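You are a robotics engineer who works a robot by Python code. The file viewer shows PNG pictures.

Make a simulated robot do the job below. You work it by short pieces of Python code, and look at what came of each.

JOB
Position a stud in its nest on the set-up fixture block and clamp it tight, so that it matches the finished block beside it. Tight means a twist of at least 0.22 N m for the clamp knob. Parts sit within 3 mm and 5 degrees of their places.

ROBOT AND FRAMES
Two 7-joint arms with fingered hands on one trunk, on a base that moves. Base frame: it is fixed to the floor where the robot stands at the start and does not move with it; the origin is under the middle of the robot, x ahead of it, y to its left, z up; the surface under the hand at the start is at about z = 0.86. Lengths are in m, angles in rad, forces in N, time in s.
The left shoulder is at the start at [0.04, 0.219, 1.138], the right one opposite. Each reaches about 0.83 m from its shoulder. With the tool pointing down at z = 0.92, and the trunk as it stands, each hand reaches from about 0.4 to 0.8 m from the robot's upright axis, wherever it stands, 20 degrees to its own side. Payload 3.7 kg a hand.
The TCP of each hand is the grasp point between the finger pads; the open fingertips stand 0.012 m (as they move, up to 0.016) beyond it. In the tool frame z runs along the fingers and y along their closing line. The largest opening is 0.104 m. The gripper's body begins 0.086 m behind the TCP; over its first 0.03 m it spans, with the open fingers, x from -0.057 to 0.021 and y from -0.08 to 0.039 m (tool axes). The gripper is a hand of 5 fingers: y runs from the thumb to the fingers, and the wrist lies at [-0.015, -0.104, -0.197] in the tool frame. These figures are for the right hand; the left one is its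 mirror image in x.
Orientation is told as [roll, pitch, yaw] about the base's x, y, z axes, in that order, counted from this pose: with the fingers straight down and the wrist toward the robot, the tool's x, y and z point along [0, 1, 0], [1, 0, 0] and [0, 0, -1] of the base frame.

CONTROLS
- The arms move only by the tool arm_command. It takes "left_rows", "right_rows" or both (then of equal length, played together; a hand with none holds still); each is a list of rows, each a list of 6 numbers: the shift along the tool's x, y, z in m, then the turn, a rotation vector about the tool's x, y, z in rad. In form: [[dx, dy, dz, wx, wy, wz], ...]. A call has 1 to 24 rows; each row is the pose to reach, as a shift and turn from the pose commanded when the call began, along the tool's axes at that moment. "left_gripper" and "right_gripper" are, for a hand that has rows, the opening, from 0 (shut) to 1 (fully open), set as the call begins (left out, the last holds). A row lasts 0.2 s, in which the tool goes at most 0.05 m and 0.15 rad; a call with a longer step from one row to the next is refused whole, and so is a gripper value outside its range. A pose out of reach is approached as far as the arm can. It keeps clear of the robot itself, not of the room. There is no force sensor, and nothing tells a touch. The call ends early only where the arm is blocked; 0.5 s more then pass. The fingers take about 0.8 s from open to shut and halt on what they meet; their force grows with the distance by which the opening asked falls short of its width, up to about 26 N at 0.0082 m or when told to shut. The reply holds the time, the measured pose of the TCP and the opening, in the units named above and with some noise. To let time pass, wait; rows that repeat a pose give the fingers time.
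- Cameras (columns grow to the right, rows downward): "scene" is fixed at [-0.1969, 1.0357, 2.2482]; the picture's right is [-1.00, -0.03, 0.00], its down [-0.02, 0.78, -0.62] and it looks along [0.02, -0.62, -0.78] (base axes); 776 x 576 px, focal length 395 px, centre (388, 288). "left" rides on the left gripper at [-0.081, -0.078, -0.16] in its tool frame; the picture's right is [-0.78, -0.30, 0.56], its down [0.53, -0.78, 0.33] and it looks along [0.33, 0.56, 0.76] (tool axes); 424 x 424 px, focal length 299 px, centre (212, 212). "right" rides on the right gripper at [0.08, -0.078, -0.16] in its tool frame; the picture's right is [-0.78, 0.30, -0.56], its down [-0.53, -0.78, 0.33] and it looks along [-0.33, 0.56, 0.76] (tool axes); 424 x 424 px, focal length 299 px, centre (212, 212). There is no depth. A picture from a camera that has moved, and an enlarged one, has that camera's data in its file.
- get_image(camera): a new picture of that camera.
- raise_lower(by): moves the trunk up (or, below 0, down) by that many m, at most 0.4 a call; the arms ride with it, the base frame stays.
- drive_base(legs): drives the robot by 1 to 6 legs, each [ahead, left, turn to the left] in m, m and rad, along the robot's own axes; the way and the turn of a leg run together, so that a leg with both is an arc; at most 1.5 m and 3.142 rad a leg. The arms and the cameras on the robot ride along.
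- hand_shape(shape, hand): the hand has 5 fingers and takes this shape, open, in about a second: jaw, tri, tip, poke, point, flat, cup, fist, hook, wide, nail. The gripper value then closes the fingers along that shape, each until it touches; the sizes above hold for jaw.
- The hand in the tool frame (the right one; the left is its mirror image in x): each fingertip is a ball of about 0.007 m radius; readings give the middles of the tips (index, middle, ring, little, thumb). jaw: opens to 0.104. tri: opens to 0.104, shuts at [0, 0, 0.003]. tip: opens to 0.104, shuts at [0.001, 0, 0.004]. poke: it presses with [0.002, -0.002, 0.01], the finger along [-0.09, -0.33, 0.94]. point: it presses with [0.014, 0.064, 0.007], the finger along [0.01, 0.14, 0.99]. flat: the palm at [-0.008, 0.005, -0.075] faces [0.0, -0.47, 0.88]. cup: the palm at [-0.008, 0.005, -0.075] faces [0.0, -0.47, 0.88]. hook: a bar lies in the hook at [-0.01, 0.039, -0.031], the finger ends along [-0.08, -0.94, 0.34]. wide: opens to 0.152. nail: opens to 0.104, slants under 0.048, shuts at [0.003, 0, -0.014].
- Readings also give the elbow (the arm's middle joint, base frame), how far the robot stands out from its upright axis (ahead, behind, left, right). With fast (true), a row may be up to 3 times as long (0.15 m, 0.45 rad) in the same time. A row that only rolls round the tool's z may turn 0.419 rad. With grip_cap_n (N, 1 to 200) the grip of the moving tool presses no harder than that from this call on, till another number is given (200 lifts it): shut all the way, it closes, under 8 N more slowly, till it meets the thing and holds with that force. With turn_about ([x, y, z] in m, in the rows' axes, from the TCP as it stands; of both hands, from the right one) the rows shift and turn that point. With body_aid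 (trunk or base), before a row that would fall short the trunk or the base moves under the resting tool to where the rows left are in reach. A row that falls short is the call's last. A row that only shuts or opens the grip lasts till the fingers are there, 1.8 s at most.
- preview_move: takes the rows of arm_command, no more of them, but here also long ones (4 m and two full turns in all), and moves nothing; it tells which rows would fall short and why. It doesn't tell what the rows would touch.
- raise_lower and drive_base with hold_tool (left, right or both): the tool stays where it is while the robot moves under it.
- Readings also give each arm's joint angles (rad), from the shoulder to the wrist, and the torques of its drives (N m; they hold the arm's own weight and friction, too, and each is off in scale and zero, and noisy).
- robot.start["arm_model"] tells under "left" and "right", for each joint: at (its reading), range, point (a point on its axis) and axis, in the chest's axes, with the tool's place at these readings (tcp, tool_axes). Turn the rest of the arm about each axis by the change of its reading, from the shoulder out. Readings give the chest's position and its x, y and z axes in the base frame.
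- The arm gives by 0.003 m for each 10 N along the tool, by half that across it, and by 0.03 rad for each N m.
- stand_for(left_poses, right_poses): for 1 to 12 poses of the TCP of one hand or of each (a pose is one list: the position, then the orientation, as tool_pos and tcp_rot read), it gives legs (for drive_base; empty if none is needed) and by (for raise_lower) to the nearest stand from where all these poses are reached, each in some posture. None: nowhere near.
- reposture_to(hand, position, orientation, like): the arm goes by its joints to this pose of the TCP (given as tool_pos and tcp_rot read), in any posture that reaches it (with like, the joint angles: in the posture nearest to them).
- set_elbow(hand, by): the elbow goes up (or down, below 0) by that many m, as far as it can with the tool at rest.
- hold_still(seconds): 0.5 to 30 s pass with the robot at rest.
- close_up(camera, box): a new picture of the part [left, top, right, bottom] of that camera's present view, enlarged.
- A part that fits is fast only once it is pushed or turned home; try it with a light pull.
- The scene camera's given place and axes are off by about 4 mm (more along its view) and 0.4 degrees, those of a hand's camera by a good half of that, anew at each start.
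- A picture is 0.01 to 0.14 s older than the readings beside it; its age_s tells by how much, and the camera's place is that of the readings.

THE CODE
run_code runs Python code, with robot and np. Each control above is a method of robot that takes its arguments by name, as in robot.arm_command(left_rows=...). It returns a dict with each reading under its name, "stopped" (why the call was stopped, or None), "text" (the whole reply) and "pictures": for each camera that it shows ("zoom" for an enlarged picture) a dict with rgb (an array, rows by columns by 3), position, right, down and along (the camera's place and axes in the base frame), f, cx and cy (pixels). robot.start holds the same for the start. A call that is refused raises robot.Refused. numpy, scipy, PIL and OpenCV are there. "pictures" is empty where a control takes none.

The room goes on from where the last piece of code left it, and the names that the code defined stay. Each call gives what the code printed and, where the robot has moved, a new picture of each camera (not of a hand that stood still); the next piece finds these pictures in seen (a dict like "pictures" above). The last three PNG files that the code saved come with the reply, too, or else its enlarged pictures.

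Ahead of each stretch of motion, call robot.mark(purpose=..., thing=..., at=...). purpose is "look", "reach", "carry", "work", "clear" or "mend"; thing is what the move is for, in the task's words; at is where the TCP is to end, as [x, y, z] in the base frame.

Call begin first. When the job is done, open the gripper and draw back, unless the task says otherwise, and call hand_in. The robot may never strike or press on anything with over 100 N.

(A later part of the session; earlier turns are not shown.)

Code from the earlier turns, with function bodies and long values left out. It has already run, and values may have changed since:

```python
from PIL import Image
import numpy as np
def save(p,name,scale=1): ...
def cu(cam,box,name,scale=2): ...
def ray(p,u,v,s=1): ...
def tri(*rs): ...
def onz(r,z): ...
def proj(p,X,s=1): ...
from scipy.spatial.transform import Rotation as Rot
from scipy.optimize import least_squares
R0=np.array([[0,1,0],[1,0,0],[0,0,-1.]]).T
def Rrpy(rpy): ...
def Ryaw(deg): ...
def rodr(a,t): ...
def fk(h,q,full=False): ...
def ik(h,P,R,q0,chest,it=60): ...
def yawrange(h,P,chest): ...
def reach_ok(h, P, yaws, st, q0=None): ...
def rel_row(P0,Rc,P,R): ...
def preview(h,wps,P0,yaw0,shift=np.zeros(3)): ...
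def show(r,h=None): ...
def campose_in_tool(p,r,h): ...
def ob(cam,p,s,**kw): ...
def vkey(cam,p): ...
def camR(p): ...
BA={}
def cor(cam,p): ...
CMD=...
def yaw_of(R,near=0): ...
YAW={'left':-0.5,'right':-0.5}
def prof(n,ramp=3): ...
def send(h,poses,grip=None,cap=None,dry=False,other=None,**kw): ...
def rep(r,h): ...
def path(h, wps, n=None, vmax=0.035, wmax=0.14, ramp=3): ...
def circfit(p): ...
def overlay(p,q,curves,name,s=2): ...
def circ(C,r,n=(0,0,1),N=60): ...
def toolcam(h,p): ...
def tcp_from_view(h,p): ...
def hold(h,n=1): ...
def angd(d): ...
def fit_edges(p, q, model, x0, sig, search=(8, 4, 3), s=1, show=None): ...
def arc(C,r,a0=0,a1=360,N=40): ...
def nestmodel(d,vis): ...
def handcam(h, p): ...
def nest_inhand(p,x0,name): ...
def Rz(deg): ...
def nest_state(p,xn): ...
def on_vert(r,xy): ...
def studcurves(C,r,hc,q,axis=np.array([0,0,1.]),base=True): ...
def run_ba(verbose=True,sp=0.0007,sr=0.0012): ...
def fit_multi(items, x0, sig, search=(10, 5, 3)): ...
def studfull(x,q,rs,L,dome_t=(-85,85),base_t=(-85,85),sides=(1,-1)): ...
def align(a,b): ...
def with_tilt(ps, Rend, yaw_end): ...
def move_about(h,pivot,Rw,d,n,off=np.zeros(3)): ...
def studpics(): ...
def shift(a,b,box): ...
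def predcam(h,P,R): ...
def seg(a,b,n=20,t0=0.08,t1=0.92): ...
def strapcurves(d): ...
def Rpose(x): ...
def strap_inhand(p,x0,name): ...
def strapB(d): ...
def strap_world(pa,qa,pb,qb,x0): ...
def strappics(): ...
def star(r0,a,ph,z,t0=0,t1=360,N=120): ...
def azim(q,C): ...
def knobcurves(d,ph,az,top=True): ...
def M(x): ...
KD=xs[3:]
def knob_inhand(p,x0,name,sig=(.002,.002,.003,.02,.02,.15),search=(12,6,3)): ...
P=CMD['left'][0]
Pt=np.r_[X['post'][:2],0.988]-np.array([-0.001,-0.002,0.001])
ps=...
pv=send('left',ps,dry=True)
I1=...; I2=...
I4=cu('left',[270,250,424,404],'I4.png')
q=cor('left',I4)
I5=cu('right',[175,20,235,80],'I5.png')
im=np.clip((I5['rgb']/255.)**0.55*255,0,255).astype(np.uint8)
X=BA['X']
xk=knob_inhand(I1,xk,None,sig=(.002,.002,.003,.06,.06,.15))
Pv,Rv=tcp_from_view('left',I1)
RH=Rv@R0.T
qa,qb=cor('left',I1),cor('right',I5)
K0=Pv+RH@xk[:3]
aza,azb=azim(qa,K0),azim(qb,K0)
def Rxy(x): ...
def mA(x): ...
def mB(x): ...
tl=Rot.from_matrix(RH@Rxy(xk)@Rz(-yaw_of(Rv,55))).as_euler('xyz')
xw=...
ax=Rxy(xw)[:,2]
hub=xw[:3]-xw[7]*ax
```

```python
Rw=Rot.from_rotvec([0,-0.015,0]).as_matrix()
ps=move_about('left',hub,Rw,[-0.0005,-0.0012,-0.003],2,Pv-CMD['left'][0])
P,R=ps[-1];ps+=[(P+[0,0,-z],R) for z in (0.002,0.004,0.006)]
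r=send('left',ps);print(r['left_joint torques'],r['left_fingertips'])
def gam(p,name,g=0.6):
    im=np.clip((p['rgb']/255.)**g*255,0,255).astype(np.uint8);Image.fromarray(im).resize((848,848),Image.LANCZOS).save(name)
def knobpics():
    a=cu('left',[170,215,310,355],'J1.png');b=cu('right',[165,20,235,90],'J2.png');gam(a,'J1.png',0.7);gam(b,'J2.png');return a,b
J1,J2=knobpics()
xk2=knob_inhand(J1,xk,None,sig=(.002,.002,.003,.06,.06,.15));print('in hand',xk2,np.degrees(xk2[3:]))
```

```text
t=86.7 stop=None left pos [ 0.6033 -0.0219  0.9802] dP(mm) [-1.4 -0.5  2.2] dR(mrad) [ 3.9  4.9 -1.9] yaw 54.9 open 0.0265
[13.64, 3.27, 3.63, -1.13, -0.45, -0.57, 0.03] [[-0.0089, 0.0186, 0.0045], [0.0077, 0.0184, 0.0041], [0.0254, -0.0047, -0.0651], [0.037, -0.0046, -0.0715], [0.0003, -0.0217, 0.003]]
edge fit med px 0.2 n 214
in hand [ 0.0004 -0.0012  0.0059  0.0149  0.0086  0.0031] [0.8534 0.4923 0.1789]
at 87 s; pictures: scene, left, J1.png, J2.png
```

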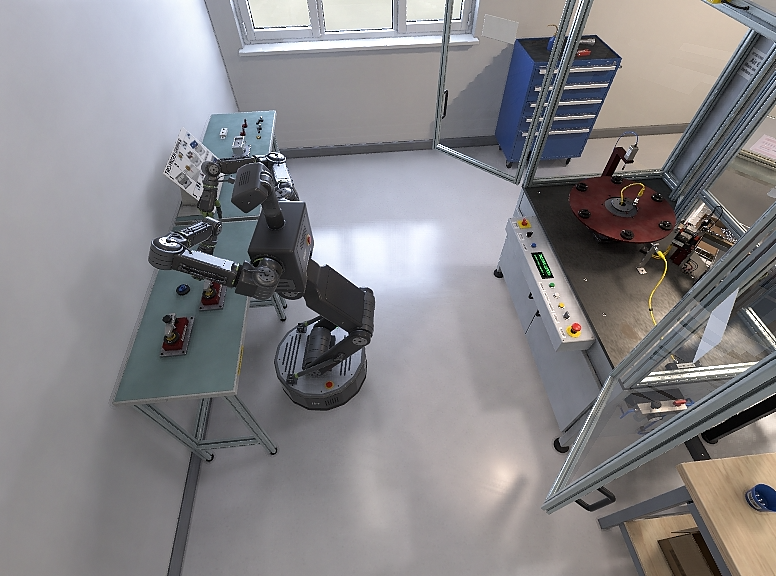

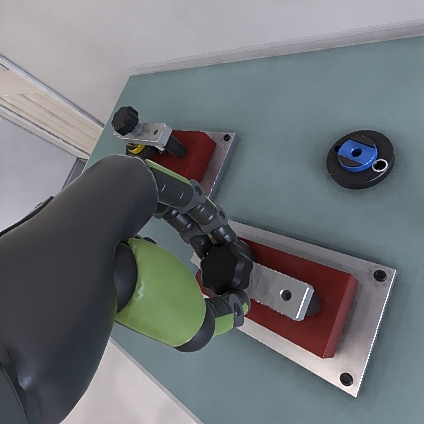

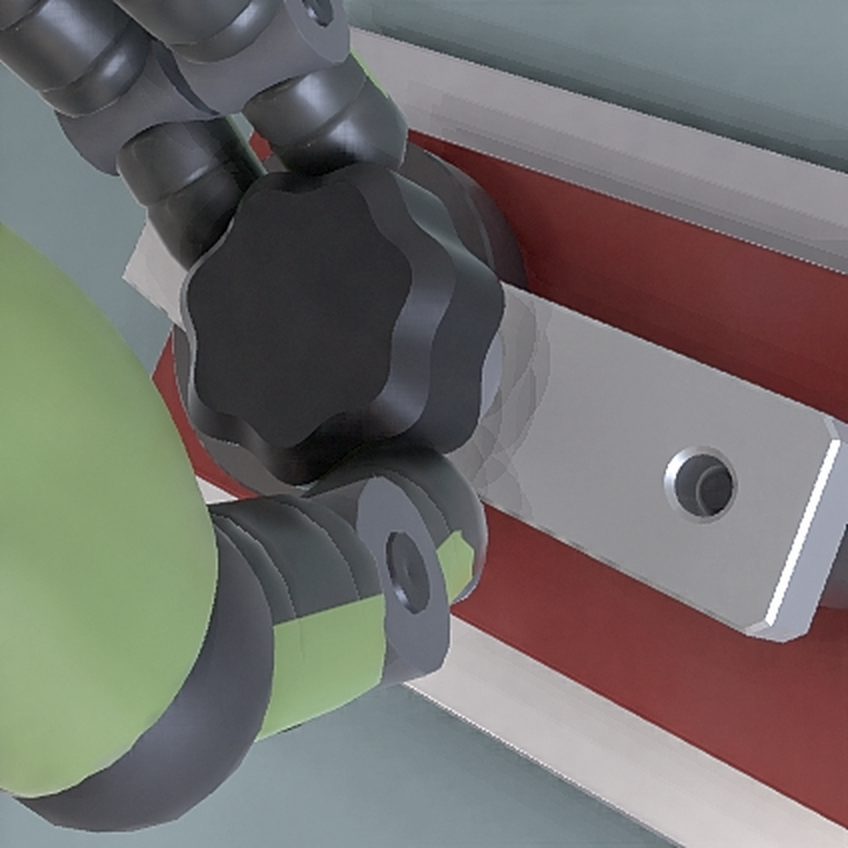

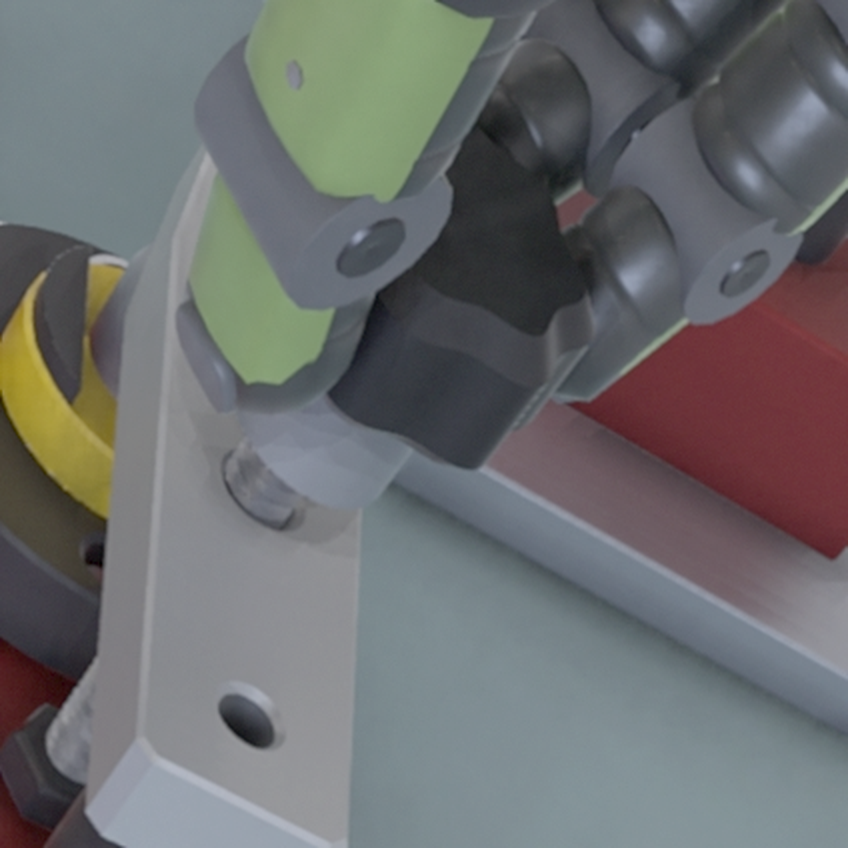

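```python
def reg(cam,items):
    # items: (pic,name,u,v,s); returns function giving corrected camera for any close-up of this view
    p0=items[0][0];q0=cor(cam,p0);R_=camR(q0);P_=q0['position']
    def res(x):
        P=P_+R_@x[:3];R=R_@Rot.from_rotvec(x[3:]).as_matrix();e=[]
        for p,n,u,v,s in items:
            c=R.T@(BA['X'][n]-P);e+=[(c[0]/c[2]-(u/s-p['cx'])/p['f'])*c[2]/0.0002,(c[1]/c[2]-(v/s-p['cy'])/p['f'])*c[2]/0.0002]
        return np.r_[e,x[:3]/0.0008,x[3:]/0.0013]
    x=least_squares(res,np.zeros(6),x_scale=1e-3).x
    P=P_+R_@x[:3];R=R_@Rot.from_rotvec(x[3:]).as_matrix()
    def f(p):
        q=dict(p);q.update(position=P,right=R[:,0],down=R[:,1],along=R[:,2]);return q
    return f
qa=reg('left',[(J1,'fH',701,485,2)])(J1);qb=reg('right',[(J2,'fH',251,715,2)])(J2)
t=handcam('left',J1);RH=camR(qa)@camR(t).T;Pv=qa['position']-RH@t['position']
K0=Pv+RH@xk2[:3];axk=RH@Rxy(xk2)[:,2];print('by hand: tcp',Pv,Pv-CMD['left'][0],'top',K0,axk,'hub-post',K0-0.0295*axk-X['post'])
aza,azb=azim(qa,K0),azim(qb,K0)
xw=fit_multi([(J1,qa,mA,None),(J2,qb,mB,'J2.png')],np.r_[K0,0,0,xk2[5]+np.radians(55),0.009,0.0295],[.002]*3+[.02,.02,.1,.0002,.0005],search=(10,7,4,3));print(xw,np.degrees(xw[3:6]))
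ax=Rxy(xw)[:,2];hub=xw[:3]-xw[7]*ax;print('axis',ax,'hub-post',hub-X['post'])
def stroke(y0,y1,dz=0.0,n=None,step=0.3):
    P,R=CMD['left'];a=np.radians(y1-y0)
    if n is None:
        n=1
        while np.diff(np.r_[0,prof(n,2)]).max()*abs(a)>step: n+=1
    return [(P+[0,0,dz*s],Rz((y1-y0)*s)@R) for s in prof(n,2)]
pv=send('left',stroke(55,-175),dry=True)
```

```text
by hand: tcp [ 0.6045 -0.0227  0.9801] [-0.0002 -0.0013  0.0021] top [ 0.6056 -0.0231  0.986 ] [ 0.0072 -0.0034  1.    ] hub-post [ 0.0009 -0.0008 -0.0007]
[ 0.6057 -0.0235  0.9867  0.0016  0.0083  0.958   0.0091  0.0294] [ 0.089   0.4769 54.8905]
axis [ 0.0083 -0.0016  1.    ] hub-post [ 0.0009 -0.0013  0.0001]
every row is in reach
left fingertips at the last pose, as now bent (base frame): [[0.584, -0.016, 0.975], [0.587, -0.033, 0.975], [0.611, -0.048, 1.044], [0.613, -0.06, 1.05], [0.626, -0.021, 0.976]]
at 87 s; pictures: scene, J2.png
```

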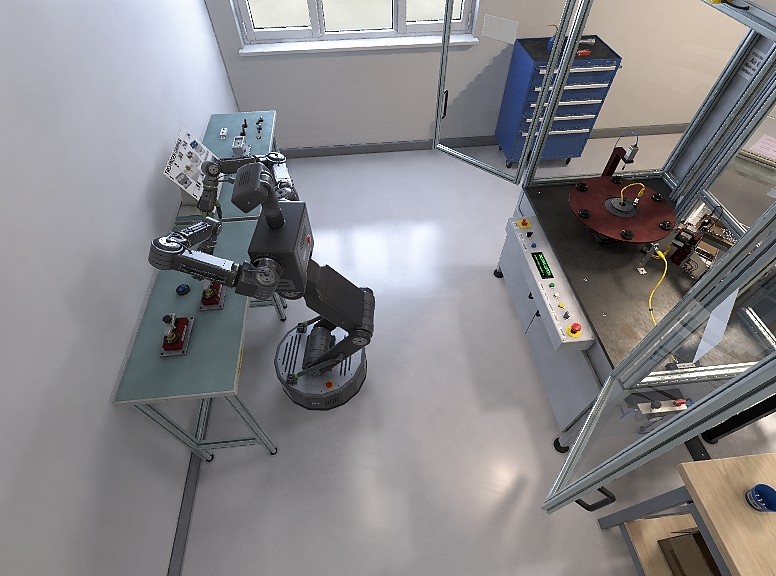

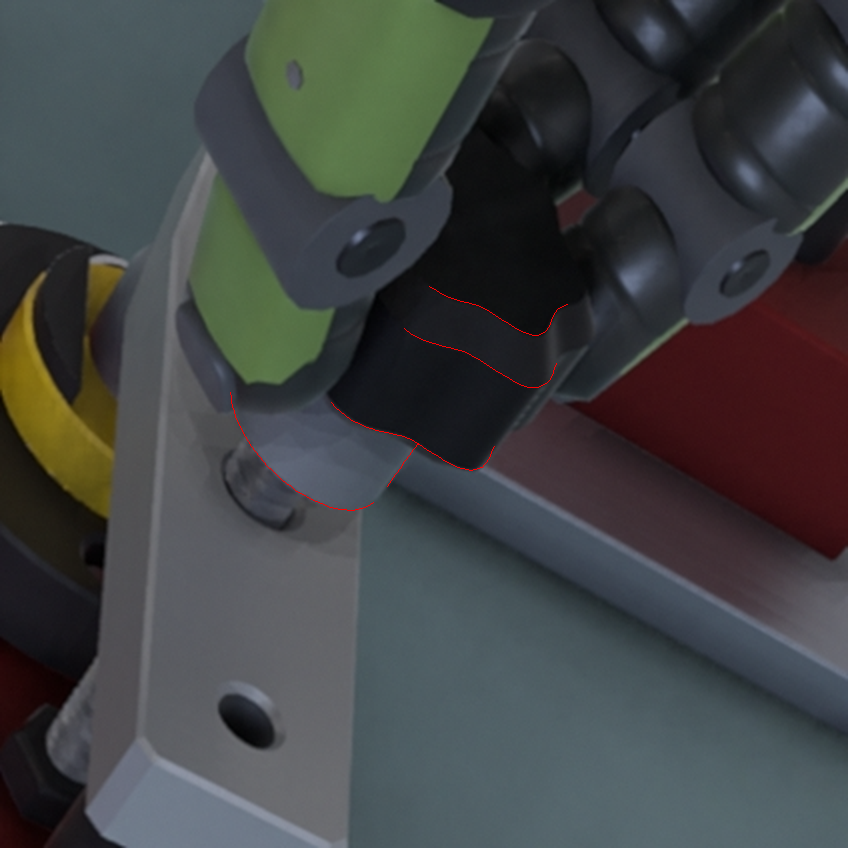

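```python
P,R=CMD['left'];d=np.array([-0.0008,0.001,0])
r=send('left',[(P+d,R),(P+d+[0,0,-0.0005],R)]);print(r['left_joint torques'],r['left_fingertips'])
K1,K2=knobpics()
xk3=knob_inhand(K1,xk2,None,sig=(.002,.002,.003,.06,.06,.15));print('in hand',xk3,np.degrees(xk3[3:]))
def subshift(a,b,box):
    import cv2
    A=cv2.cvtColor(a['rgb'].astype(np.uint8),cv2.COLOR_RGB2GRAY);B=cv2.cvtColor(b['rgb'].astype(np.uint8),cv2.COLOR_RGB2GRAY)
    T=A[box[1]:box[3],box[0]:box[2]];m=cv2.matchTemplate(B,T,cv2.TM_CCOEFF_NORMED);_,v,_,l=cv2.minMaxLoc(m);x,y=l;dx=dy=0
    if 0<x<m.shape[1]-1: dx=0.5*(m[y,x-1]-m[y,x+1])/(m[y,x-1]-2*m[y,x]+m[y,x+1])
    if 0<y<m.shape[0]-1: dy=0.5*(m[y-1,x]-m[y+1,x])/(m[y-1,x]-2*m[y,x]+m[y+1,x])
    return np.array([x+dx-box[0],y+dy-box[1]]),v
sa_,v=subshift(J1,K1,[322,214,380,272]);sb_,v2=subshift(J2,K2,[100,333,152,383]);print(sa_,v,sb_,v2)
qa=reg('left',[(K1,'fH',701+2*sa_[0],485+2*sa_[1],2)])(K1);qb=reg('right',[(K2,'fH',251+2*sb_[0],715+2*sb_[1],2)])(K2)
t=handcam('left',K1);RH=camR(qa)@camR(t).T;Pv=qa['position']-RH@t['position']
K0=Pv+RH@xk3[:3];axk=RH@Rxy(xk3)[:,2];print('by hand: tcp',Pv,Pv-CMD['left'][0],'top',K0,axk,'hub-post',K0-0.0295*axk-X['post'])
xw=fit_multi([(K1,qa,mA,None),(K2,qb,mB,'J2.png')],np.r_[K0,0,0,xk3[5]+np.radians(55),0.009,0.0295],[.002]*3+[.02,.02,.1,.0002,.0005],search=(10,7,4,3));print(xw,np.degrees(xw[3:6]))
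ax=Rxy(xw)[:,2];hub=xw[:3]-xw[7]*ax;print('axis',ax,'hub-post',hub-X['post'])
```

```text
t=87.3 stop=None left pos [ 0.6034 -0.021   0.9795] dP(mm) [-0.5 -0.6  2. ] dR(mrad) [ 2.8  3.3 -1.9] yaw 54.9 open 0.0265
[13.43, 1.63, 3.68, -1.34, -0.42, -0.56, 0.03] [[-0.0089, 0.0186, 0.0045], [0.0077, 0.0184, 0.0041], [0.0254, -0.0047, -0.0651], [0.037, -0.0046, -0.0715], [0.0003, -0.0217, 0.003]]
edge fit med px 0.17 n 214
in hand [ 0.0004 -0.0012  0.0058  0.016   0.0094  0.0038] [0.9193 0.5378 0.2203]
[ 5.2671 -1.6434] 0.9776363968849182 [-0.3094  0.4973] 0.9925474524497986
by hand: tcp [ 0.6034 -0.0211  0.9782] [-0.0005 -0.0007  0.0007] top [ 0.6045 -0.0215  0.984 ] [ 0.009  -0.0043  1.    ] hub-post [-0.0003  0.0008 -0.0027]
[ 0.6047 -0.0226  0.986  -0.0051  0.009   0.9593  0.009   0.0293] [-0.2907  0.5128 54.9648]
axis [0.009  0.0051 0.9999] hub-post [-0.0001 -0.0006 -0.0005]
at 87 s; pictures: scene, J1.png, J2.png
```

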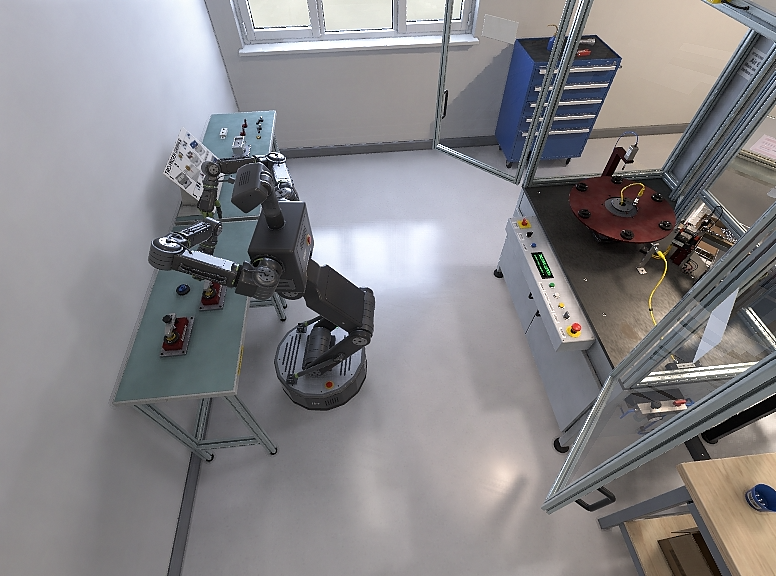

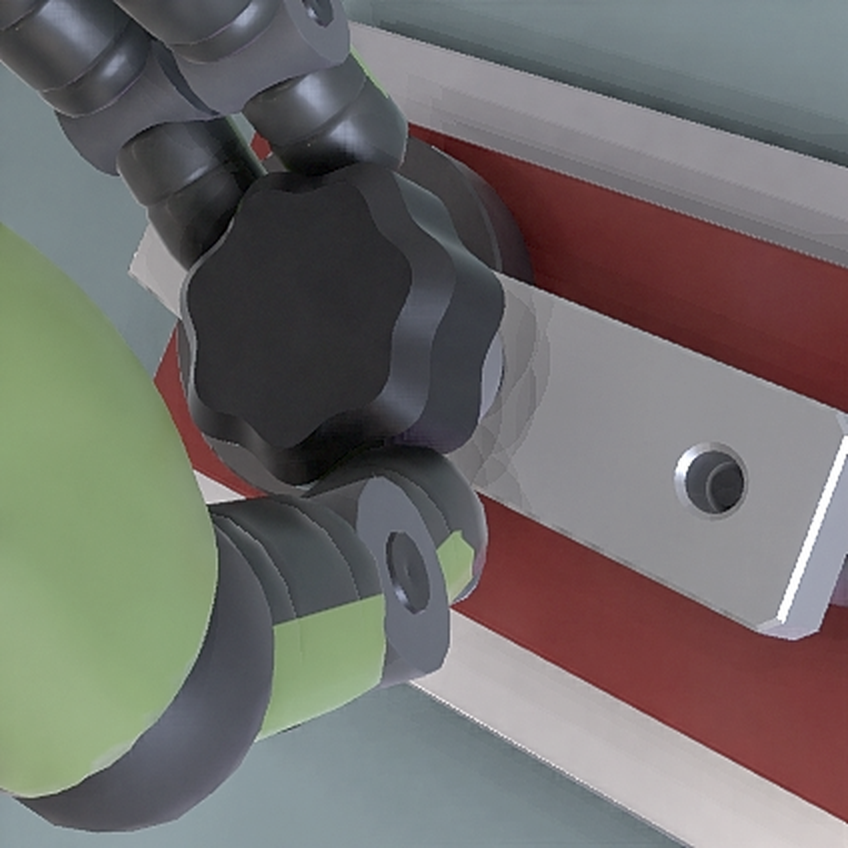

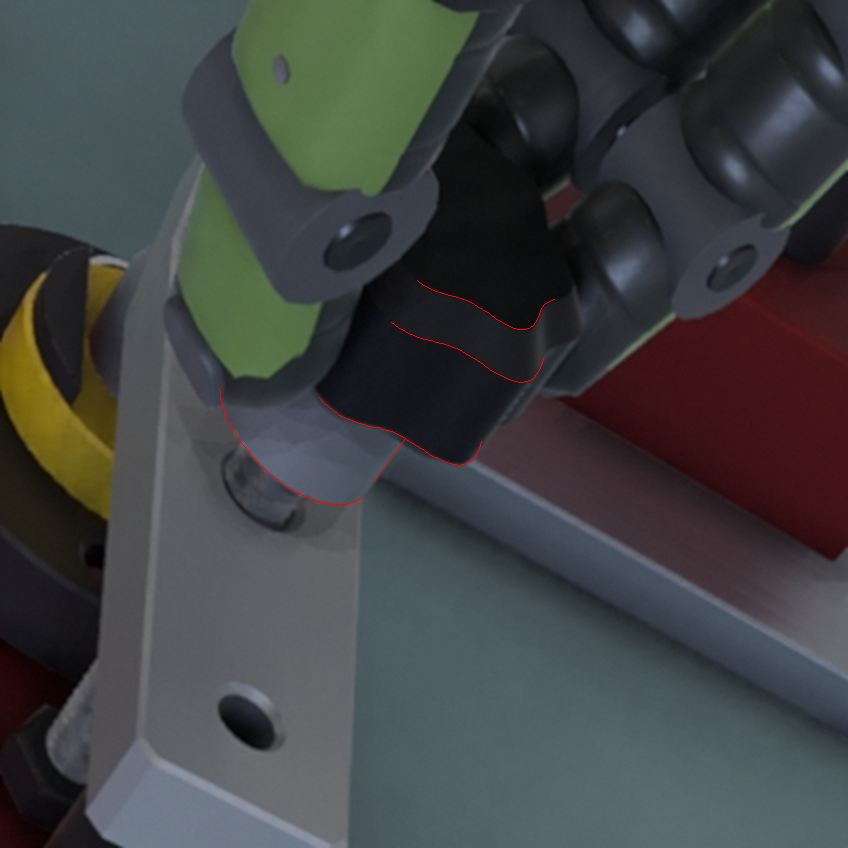

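```python
def knobstate(x0):
    a,b=knobpics()
    xk_=knob_inhand(a,x0,None,sig=(.002,.002,.003,.06,.06,.15));print('in hand',xk_,np.degrees(xk_[3:]))
    sa_,v=subshift(J1,a,[322,214,380,272]);sb_,v2=subshift(J2,b,[100,333,152,383]);print('match',round(v,2),round(v2,2))
    qa=reg('left',[(a,'fH',701+2*sa_[0],485+2*sa_[1],2)])(a);qb=reg('right',[(b,'fH',251+2*sb_[0],715+2*sb_[1],2)])(b)
    t=handcam('left',a);RH=camR(qa)@camR(t).T;Pv=qa['position']-RH@t['position']
    K0=Pv+RH@xk_[:3];axk=RH@Rxy(xk_)[:,2];print('by hand: off',Pv-CMD['left'][0],'top',K0,'hub-post',K0-0.0295*axk-X['post'])
    xw=fit_multi([(a,qa,mA,None),(b,qb,mB,'J2.png')],np.r_[K0,0,0,xk_[5]+np.radians(YAW['left']),0.009,0.0295],[.002]*3+[.02,.02,.1,.0002,.0005],search=(10,7,4,3));print('two views: top',xw[:3],np.degrees(xw[3:6]))
    ax=Rxy(xw)[:,2];print('hub-post',xw[:3]-xw[7]*ax-X['post']);return xk_,xw
P,R=CMD['left']
r=send('left',[(P+[0,0,-0.0012],R),(P+[0,0,-0.0024],R),(P+[0,0,-0.0035],R)]);print(r['left_joint torques'],r['left_fingertips'])
xk4,xw=knobstate(xk3)
```

```text
t=88.2 stop=None left pos [ 0.6022 -0.0223  0.9765] dP(mm) [-1.7 -1.9  2.5] dR(mrad) [ 2.8  3.3 -1.9] yaw 54.9 open 0.0265
[12.39, 1.94, 3.22, -0.96, -0.39, -0.17, -0.01] [[-0.0089, 0.0186, 0.0045], [0.0078, 0.0186, 0.0041], [0.0254, -0.0047, -0.0651], [0.037, -0.0046, -0.0715], [0.0003, -0.0217, 0.003]]
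edge fit med px 0.2 n 217
in hand [ 0.0003 -0.0011  0.0062  0.0048  0.0038  0.0044] [0.2751 0.2174 0.2543]
match 0.98 0.99
by hand: off [-0.0003 -0.0008  0.0017] top [ 0.6046 -0.0216  0.9819] hub-post [ 0.0002  0.0006 -0.0048]
two views: top [ 0.6047 -0.022   0.9826] [ 0.0295 -0.0478 54.972 ]
hub-post [ 0.0001  0.0002 -0.004 ]
at 88 s; pictures: scene, left, J1.png, J2.png
```

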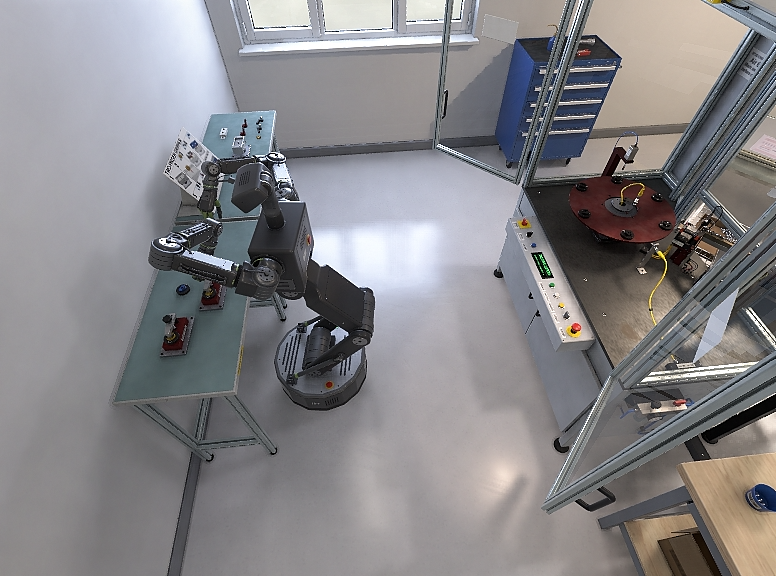

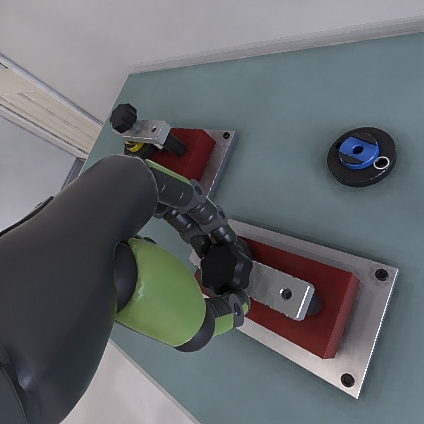

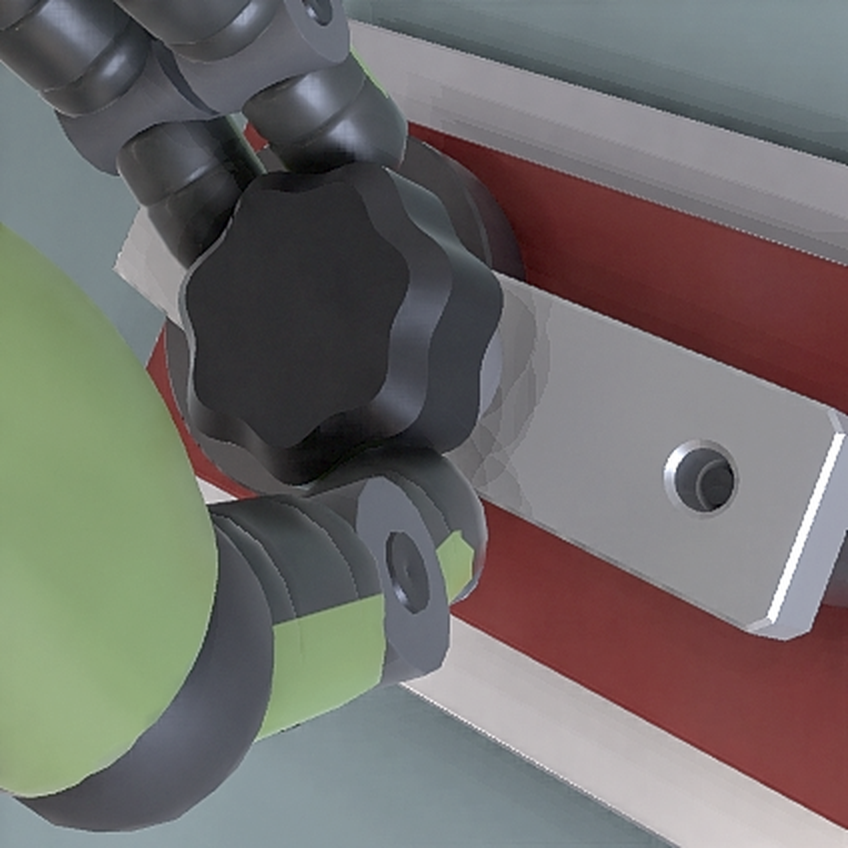

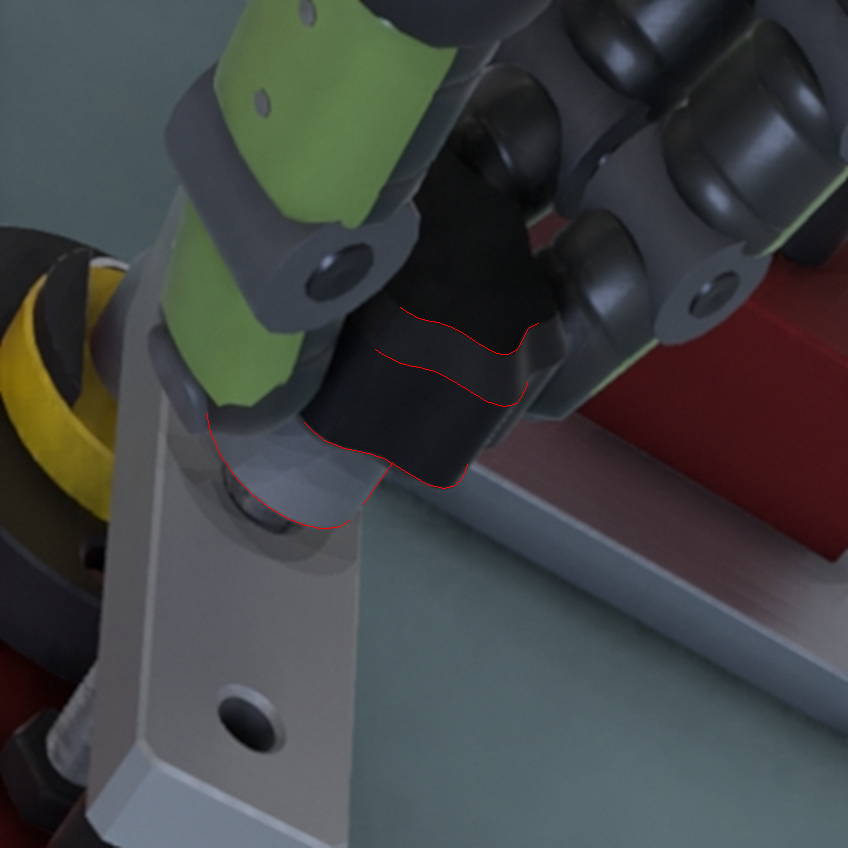

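```python
robot.mark(purpose='work',thing='clamp knob',at=[0.6045,-0.0222,0.972])
LOBE=360/7
def turn(deg,cH,dz=0.0,n=24,ramp=0,dxy=(0,0),level=False):
    P,R=CMD['left'];C=P+(R@R0.T)@np.r_[cH,0];out=[];y0=YAW['left']
    tilt=Rot.from_matrix(Ryaw(y0).T@R).as_rotvec()
    for s in (prof(n,ramp) if ramp else np.arange(1,n+1)/n):
        Ri=Ryaw(y0+deg*s)@Rot.from_rotvec(tilt*((1-s) if level else 1)).as_matrix()
        out.append((C+np.r_[dxy,dz]*s-(Ri@R0.T)@np.r_[cH,0],Ri))
    return out
ps=turn(-4*LOBE,xk4[:2],dz=-0.0008,dxy=(0,0.001))
r=send('left',ps);print(r['left_joint angles'],r['left_joint torques'],r['left_fingertips'])
L1,L2=knobpics();L3=cu('left',[230,150,424,344],'L3.png')
xk5=knob_inhand(L1,xk4,None,sig=(.002,.002,.003,.06,.06,.15));print('in hand',xk5,np.degrees(xk5[3:]))
```

```text
t=93.4 stop=None left pos [ 0.6044 -0.0242  0.9755] dP(mm) [-1.4 -3.6  2.3] dR(mrad) [-10.4   1.5  -0.5] yaw -150.7 open 0.0266
[1.682, 0.417, -1.689, 1.567, 2.337, -1.461, -1.545] [15.79, 1.0, 4.51, -1.16, -0.43, -0.21, -0.11] [[-0.01, 0.0197, 0.0032], [0.0093, 0.019, 0.0041], [0.0254, -0.0047, -0.0651], [0.037, -0.0046, -0.0715], [0.0008, -0.0213, 0.0022]]
edge fit med px 0.23 n 219
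in hand [ 0.0016 -0.0008  0.0057  0.0024  0.0067 -0.0086] [ 0.1387  0.3844 -0.4945]
at 93 s; pictures: scene, left, J1.png, J2.png, L3.png
```

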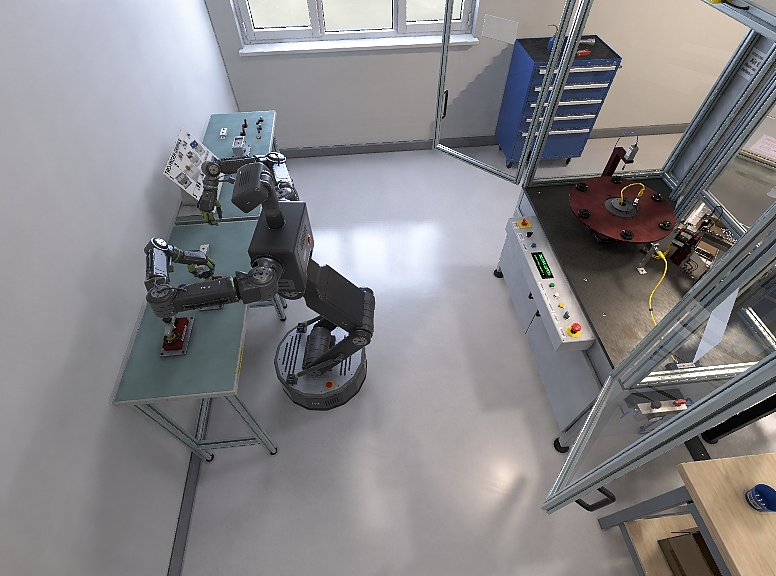

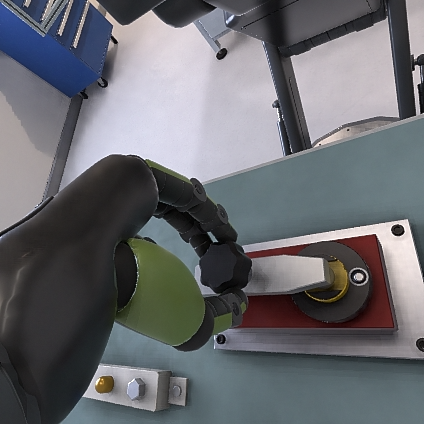

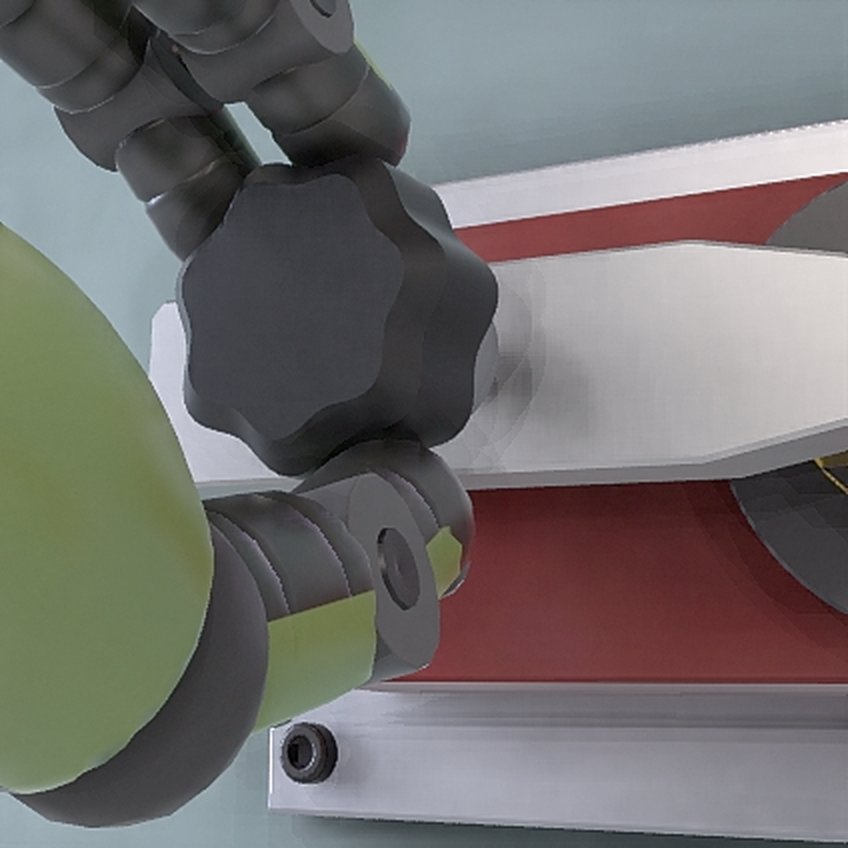

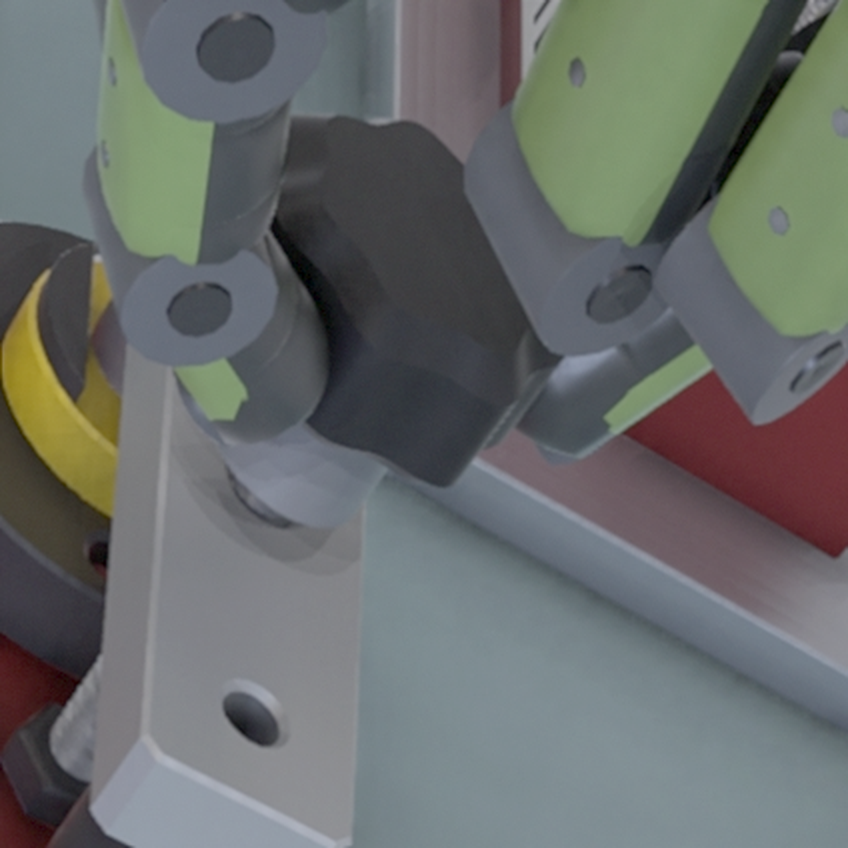

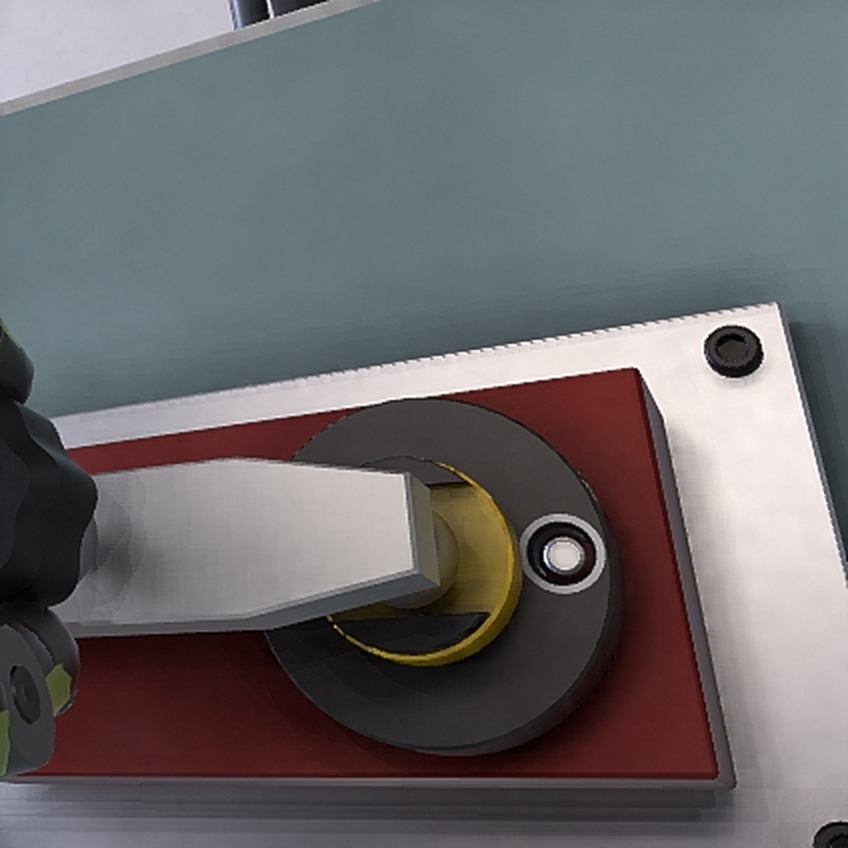

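```python
AXY=np.array([0.6047,-0.0220])
def knob_z(b,z0,ph,name='J2.png'):
    sb_,v2=subshift(J2,b,[100,333,152,383])
    qb=reg('right',[(b,'fH',251+2*sb_[0],715+2*sb_[1],2)])(b)
    def m(x): return [k+[AXY[0]+x[2],AXY[1],x[0]] for k in [star(KD[0],KD[1],x[1],-KD[4],azb+5,azb+70,40),star(KD[0],KD[1],x[1],-KD[3],azb+10,azb+70,25),arc([0,0,-0.0294],0.009,azb-55,azb+70,40)]]
    x=fit_multi([(b,qb,m,name)],[z0,np.radians(ph),0],[.002,.1,.0005],search=(7,4,3))
    print(f'knob top z {x[0]:.4f} phase {np.degrees(x[1]):.1f} dx {x[2]*1e3:.1f} match {v2:.2f}');return x
print(knob_z(K2,0.9857,55,None))
kz=knob_z(L2,0.9818,55)
```

```text
knob top z 0.9855 phase 54.5 dx -0.1 match 0.99
[ 0.9855  0.9517 -0.0001]
knob top z 0.9819 phase 54.4 dx -0.2 match 0.99
at 93 s; pictures: J2.png
```

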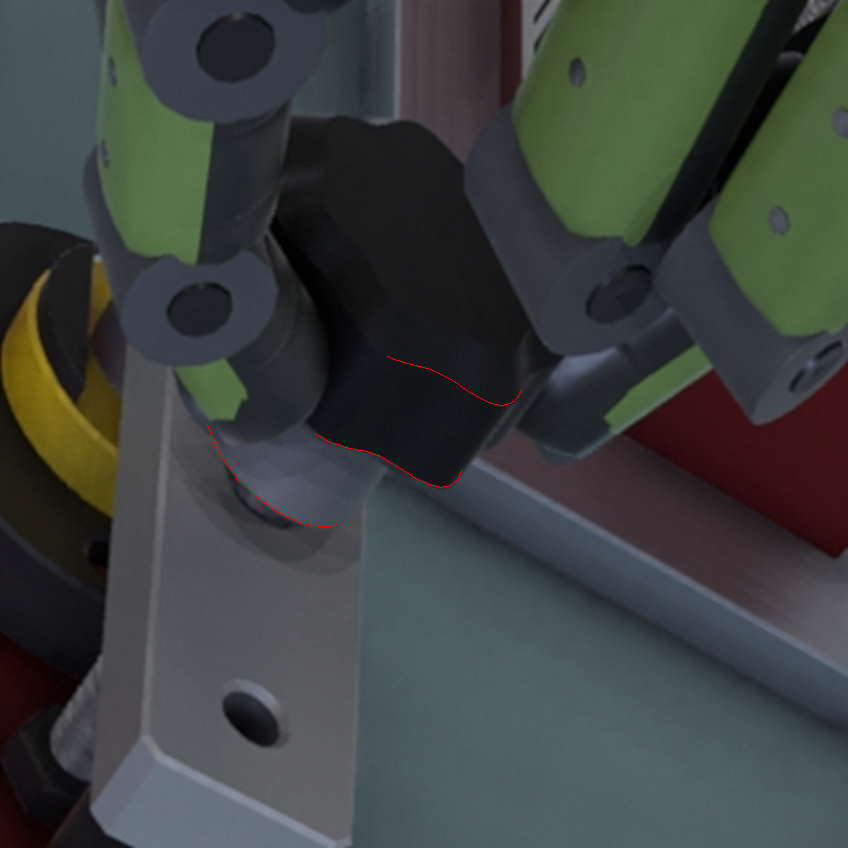

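```python
CXY=np.array([0.6046,-0.0210])
def rollrows(P,y0,y1,step,ramp=2):
    a=np.radians(abs(y1-y0));n=1
    while np.diff(np.r_[0,prof(n,ramp)]).max()*a>step: n+=1
    return [(np.array(P),Ryaw(y0+(y1-y0)*s)) for s in prof(n,ramp)]
def back(y1,ztop,step=0.33):
    y0=YAW['left'];P=np.r_[CXY,ztop-0.0055-0.001]
    ps=hold('left')+[(P,Ryaw(y0))]+rollrows(P,y0,y1,step)
    return send('left',ps,grip=0.48)
r=back(54.6,kz[0]);print(r['left_joint angles'],r['left_joint torques'],r['left_fingertips'])
M1,M2=knobpics()
xo=knob_inhand(M1,[0,0,0.0055,0,0,0],'J1.png');print('in hand',xo,np.degrees(xo[3:]))
kz=knob_z(M2,kz[0],54.5)
```

```text
t=97.8 stop=None left pos [ 0.6033 -0.0229  0.977 ] dP(mm) [-1.3 -1.9  1.6] dR(mrad) [0.  0.  6.1] yaw 54.9 open 0.05
[2.032, 0.07, -1.922, 1.965, 1.648, -1.721, 2.742] [13.45, 1.52, 3.51, -1.29, -0.45, -0.53, -0.03] [[-0.0091, 0.0324, 0.0032], [0.0091, 0.0324, 0.004], [0.0253, -0.0068, -0.0546], [0.0352, -0.0089, -0.0619], [-0.0003, -0.0326, 0.0034]]
edge fit med px 0.27 n 220
in hand [ 0.0013  0.0012  0.0037 -0.0167  0.0057 -0.008 ] [-0.9572  0.3289 -0.4568]
knob top z 0.9819 phase 54.1 dx -0.2 match 0.99
at 98 s; pictures: scene, left, J1.png, J2.png
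```

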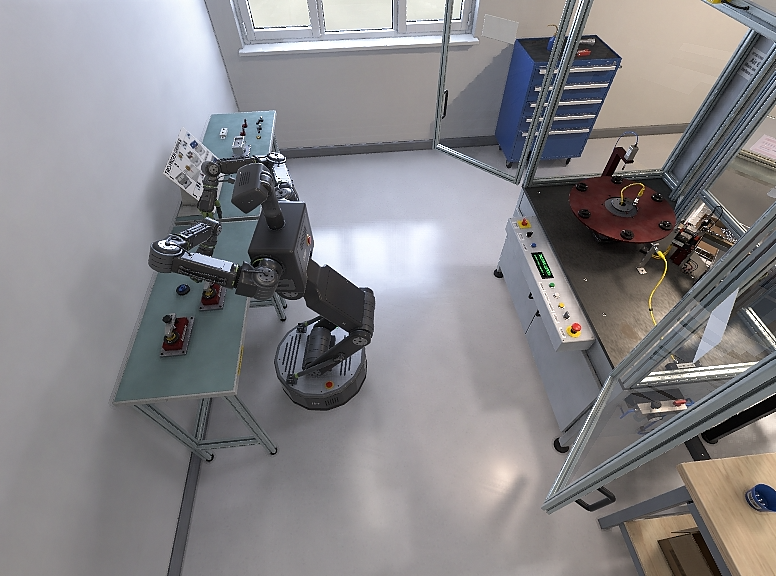

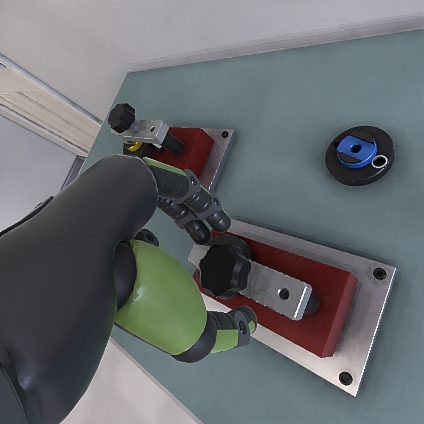

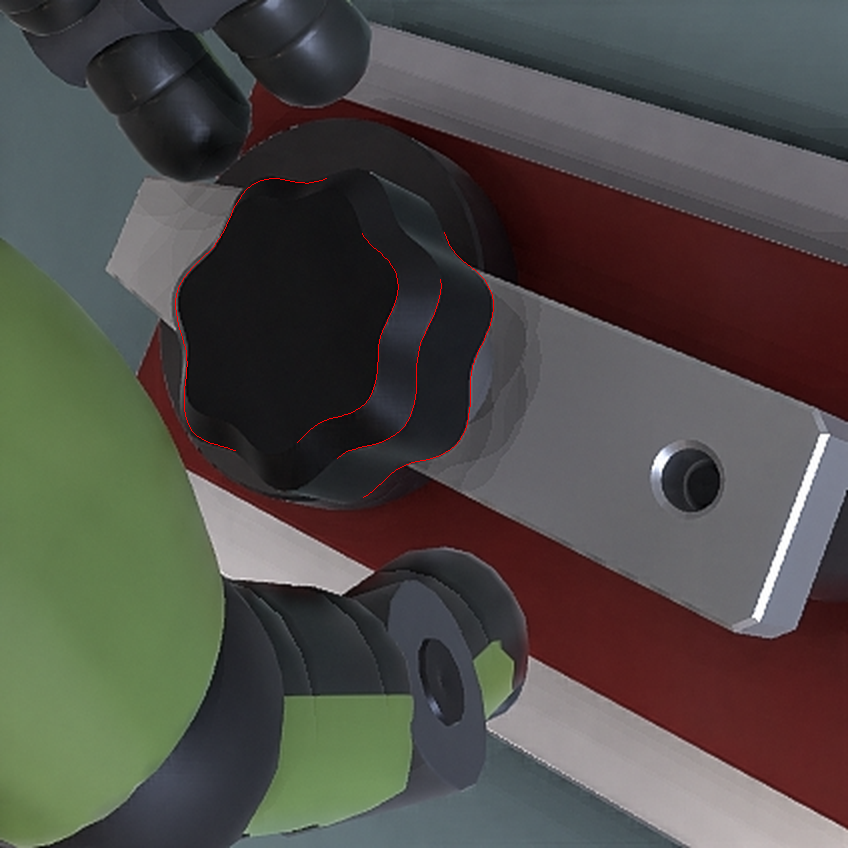

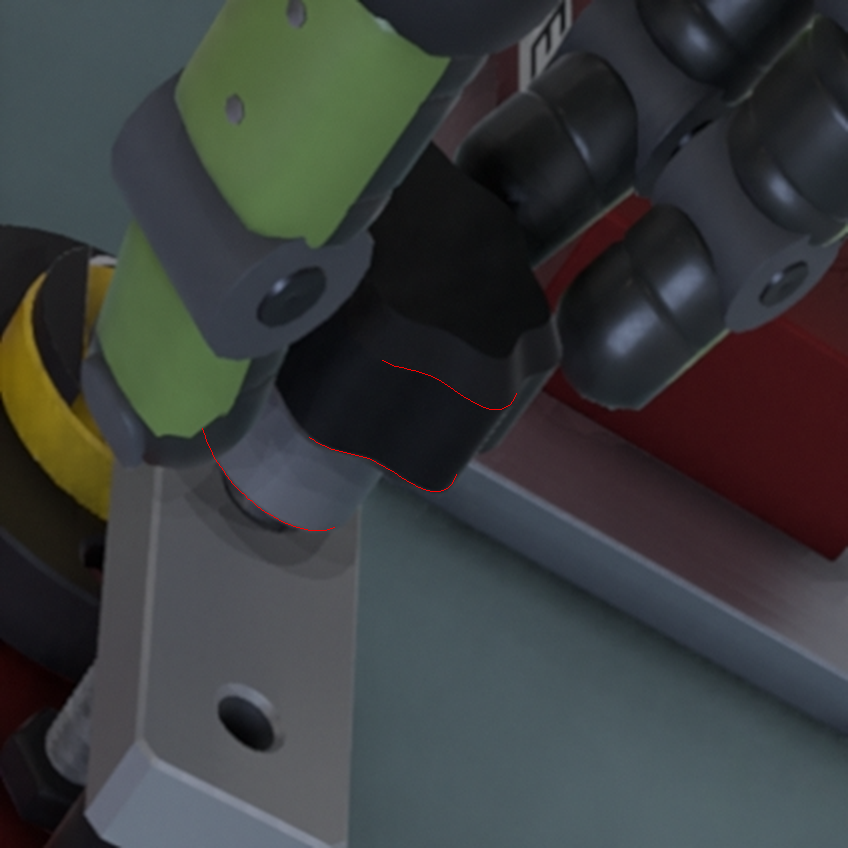

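```python
def screw(deg,step=0.25,cap=14):
    y0=YAW['left'];P=CMD['left'][0]
    return send('left',hold('left')+rollrows(P,y0,y0-deg,step),grip=0,cap=cap)
def after(zg,ph):
    a,b=knobpics()
    xi=knob_inhand(a,[0.0005,-0.0005,0.0055,0,0,0],'J1.png');print('in hand',xi[:3],np.degrees(xi[3:]))
    return xi,knob_z(b,zg,ph)
r=screw(4*LOBE);print(r['left_joint torques'],r['left_fingertips'])
xi,kz=after(kz[0]-0.0007,54.2)
```

```text
t=102.6 stop=None left pos [ 0.6032 -0.0224  0.9756] dP(mm) [-1.4 -1.4  0.2] dR(mrad) [-8.   8.2  5.5] yaw -150.8 open 0.028
[18.44, -0.83, 7.15, -1.55, 0.24, 0.8, -0.26] [[-0.0082, 0.0181, 0.0041], [0.0081, 0.0184, 0.0026], [0.0253, -0.0047, -0.0659], [0.0374, -0.0054, -0.0704], [-0.0003, -0.0219, 0.0024]]
edge fit med px 0.23 n 216
in hand [0.0009 0.0007 0.0048] [-0.3082  0.0211  2.2951]
knob top z 0.9812 phase 56.5 dx -0.1 match 0.99
at 103 s; pictures: scene, left, J1.png, J2.png
```

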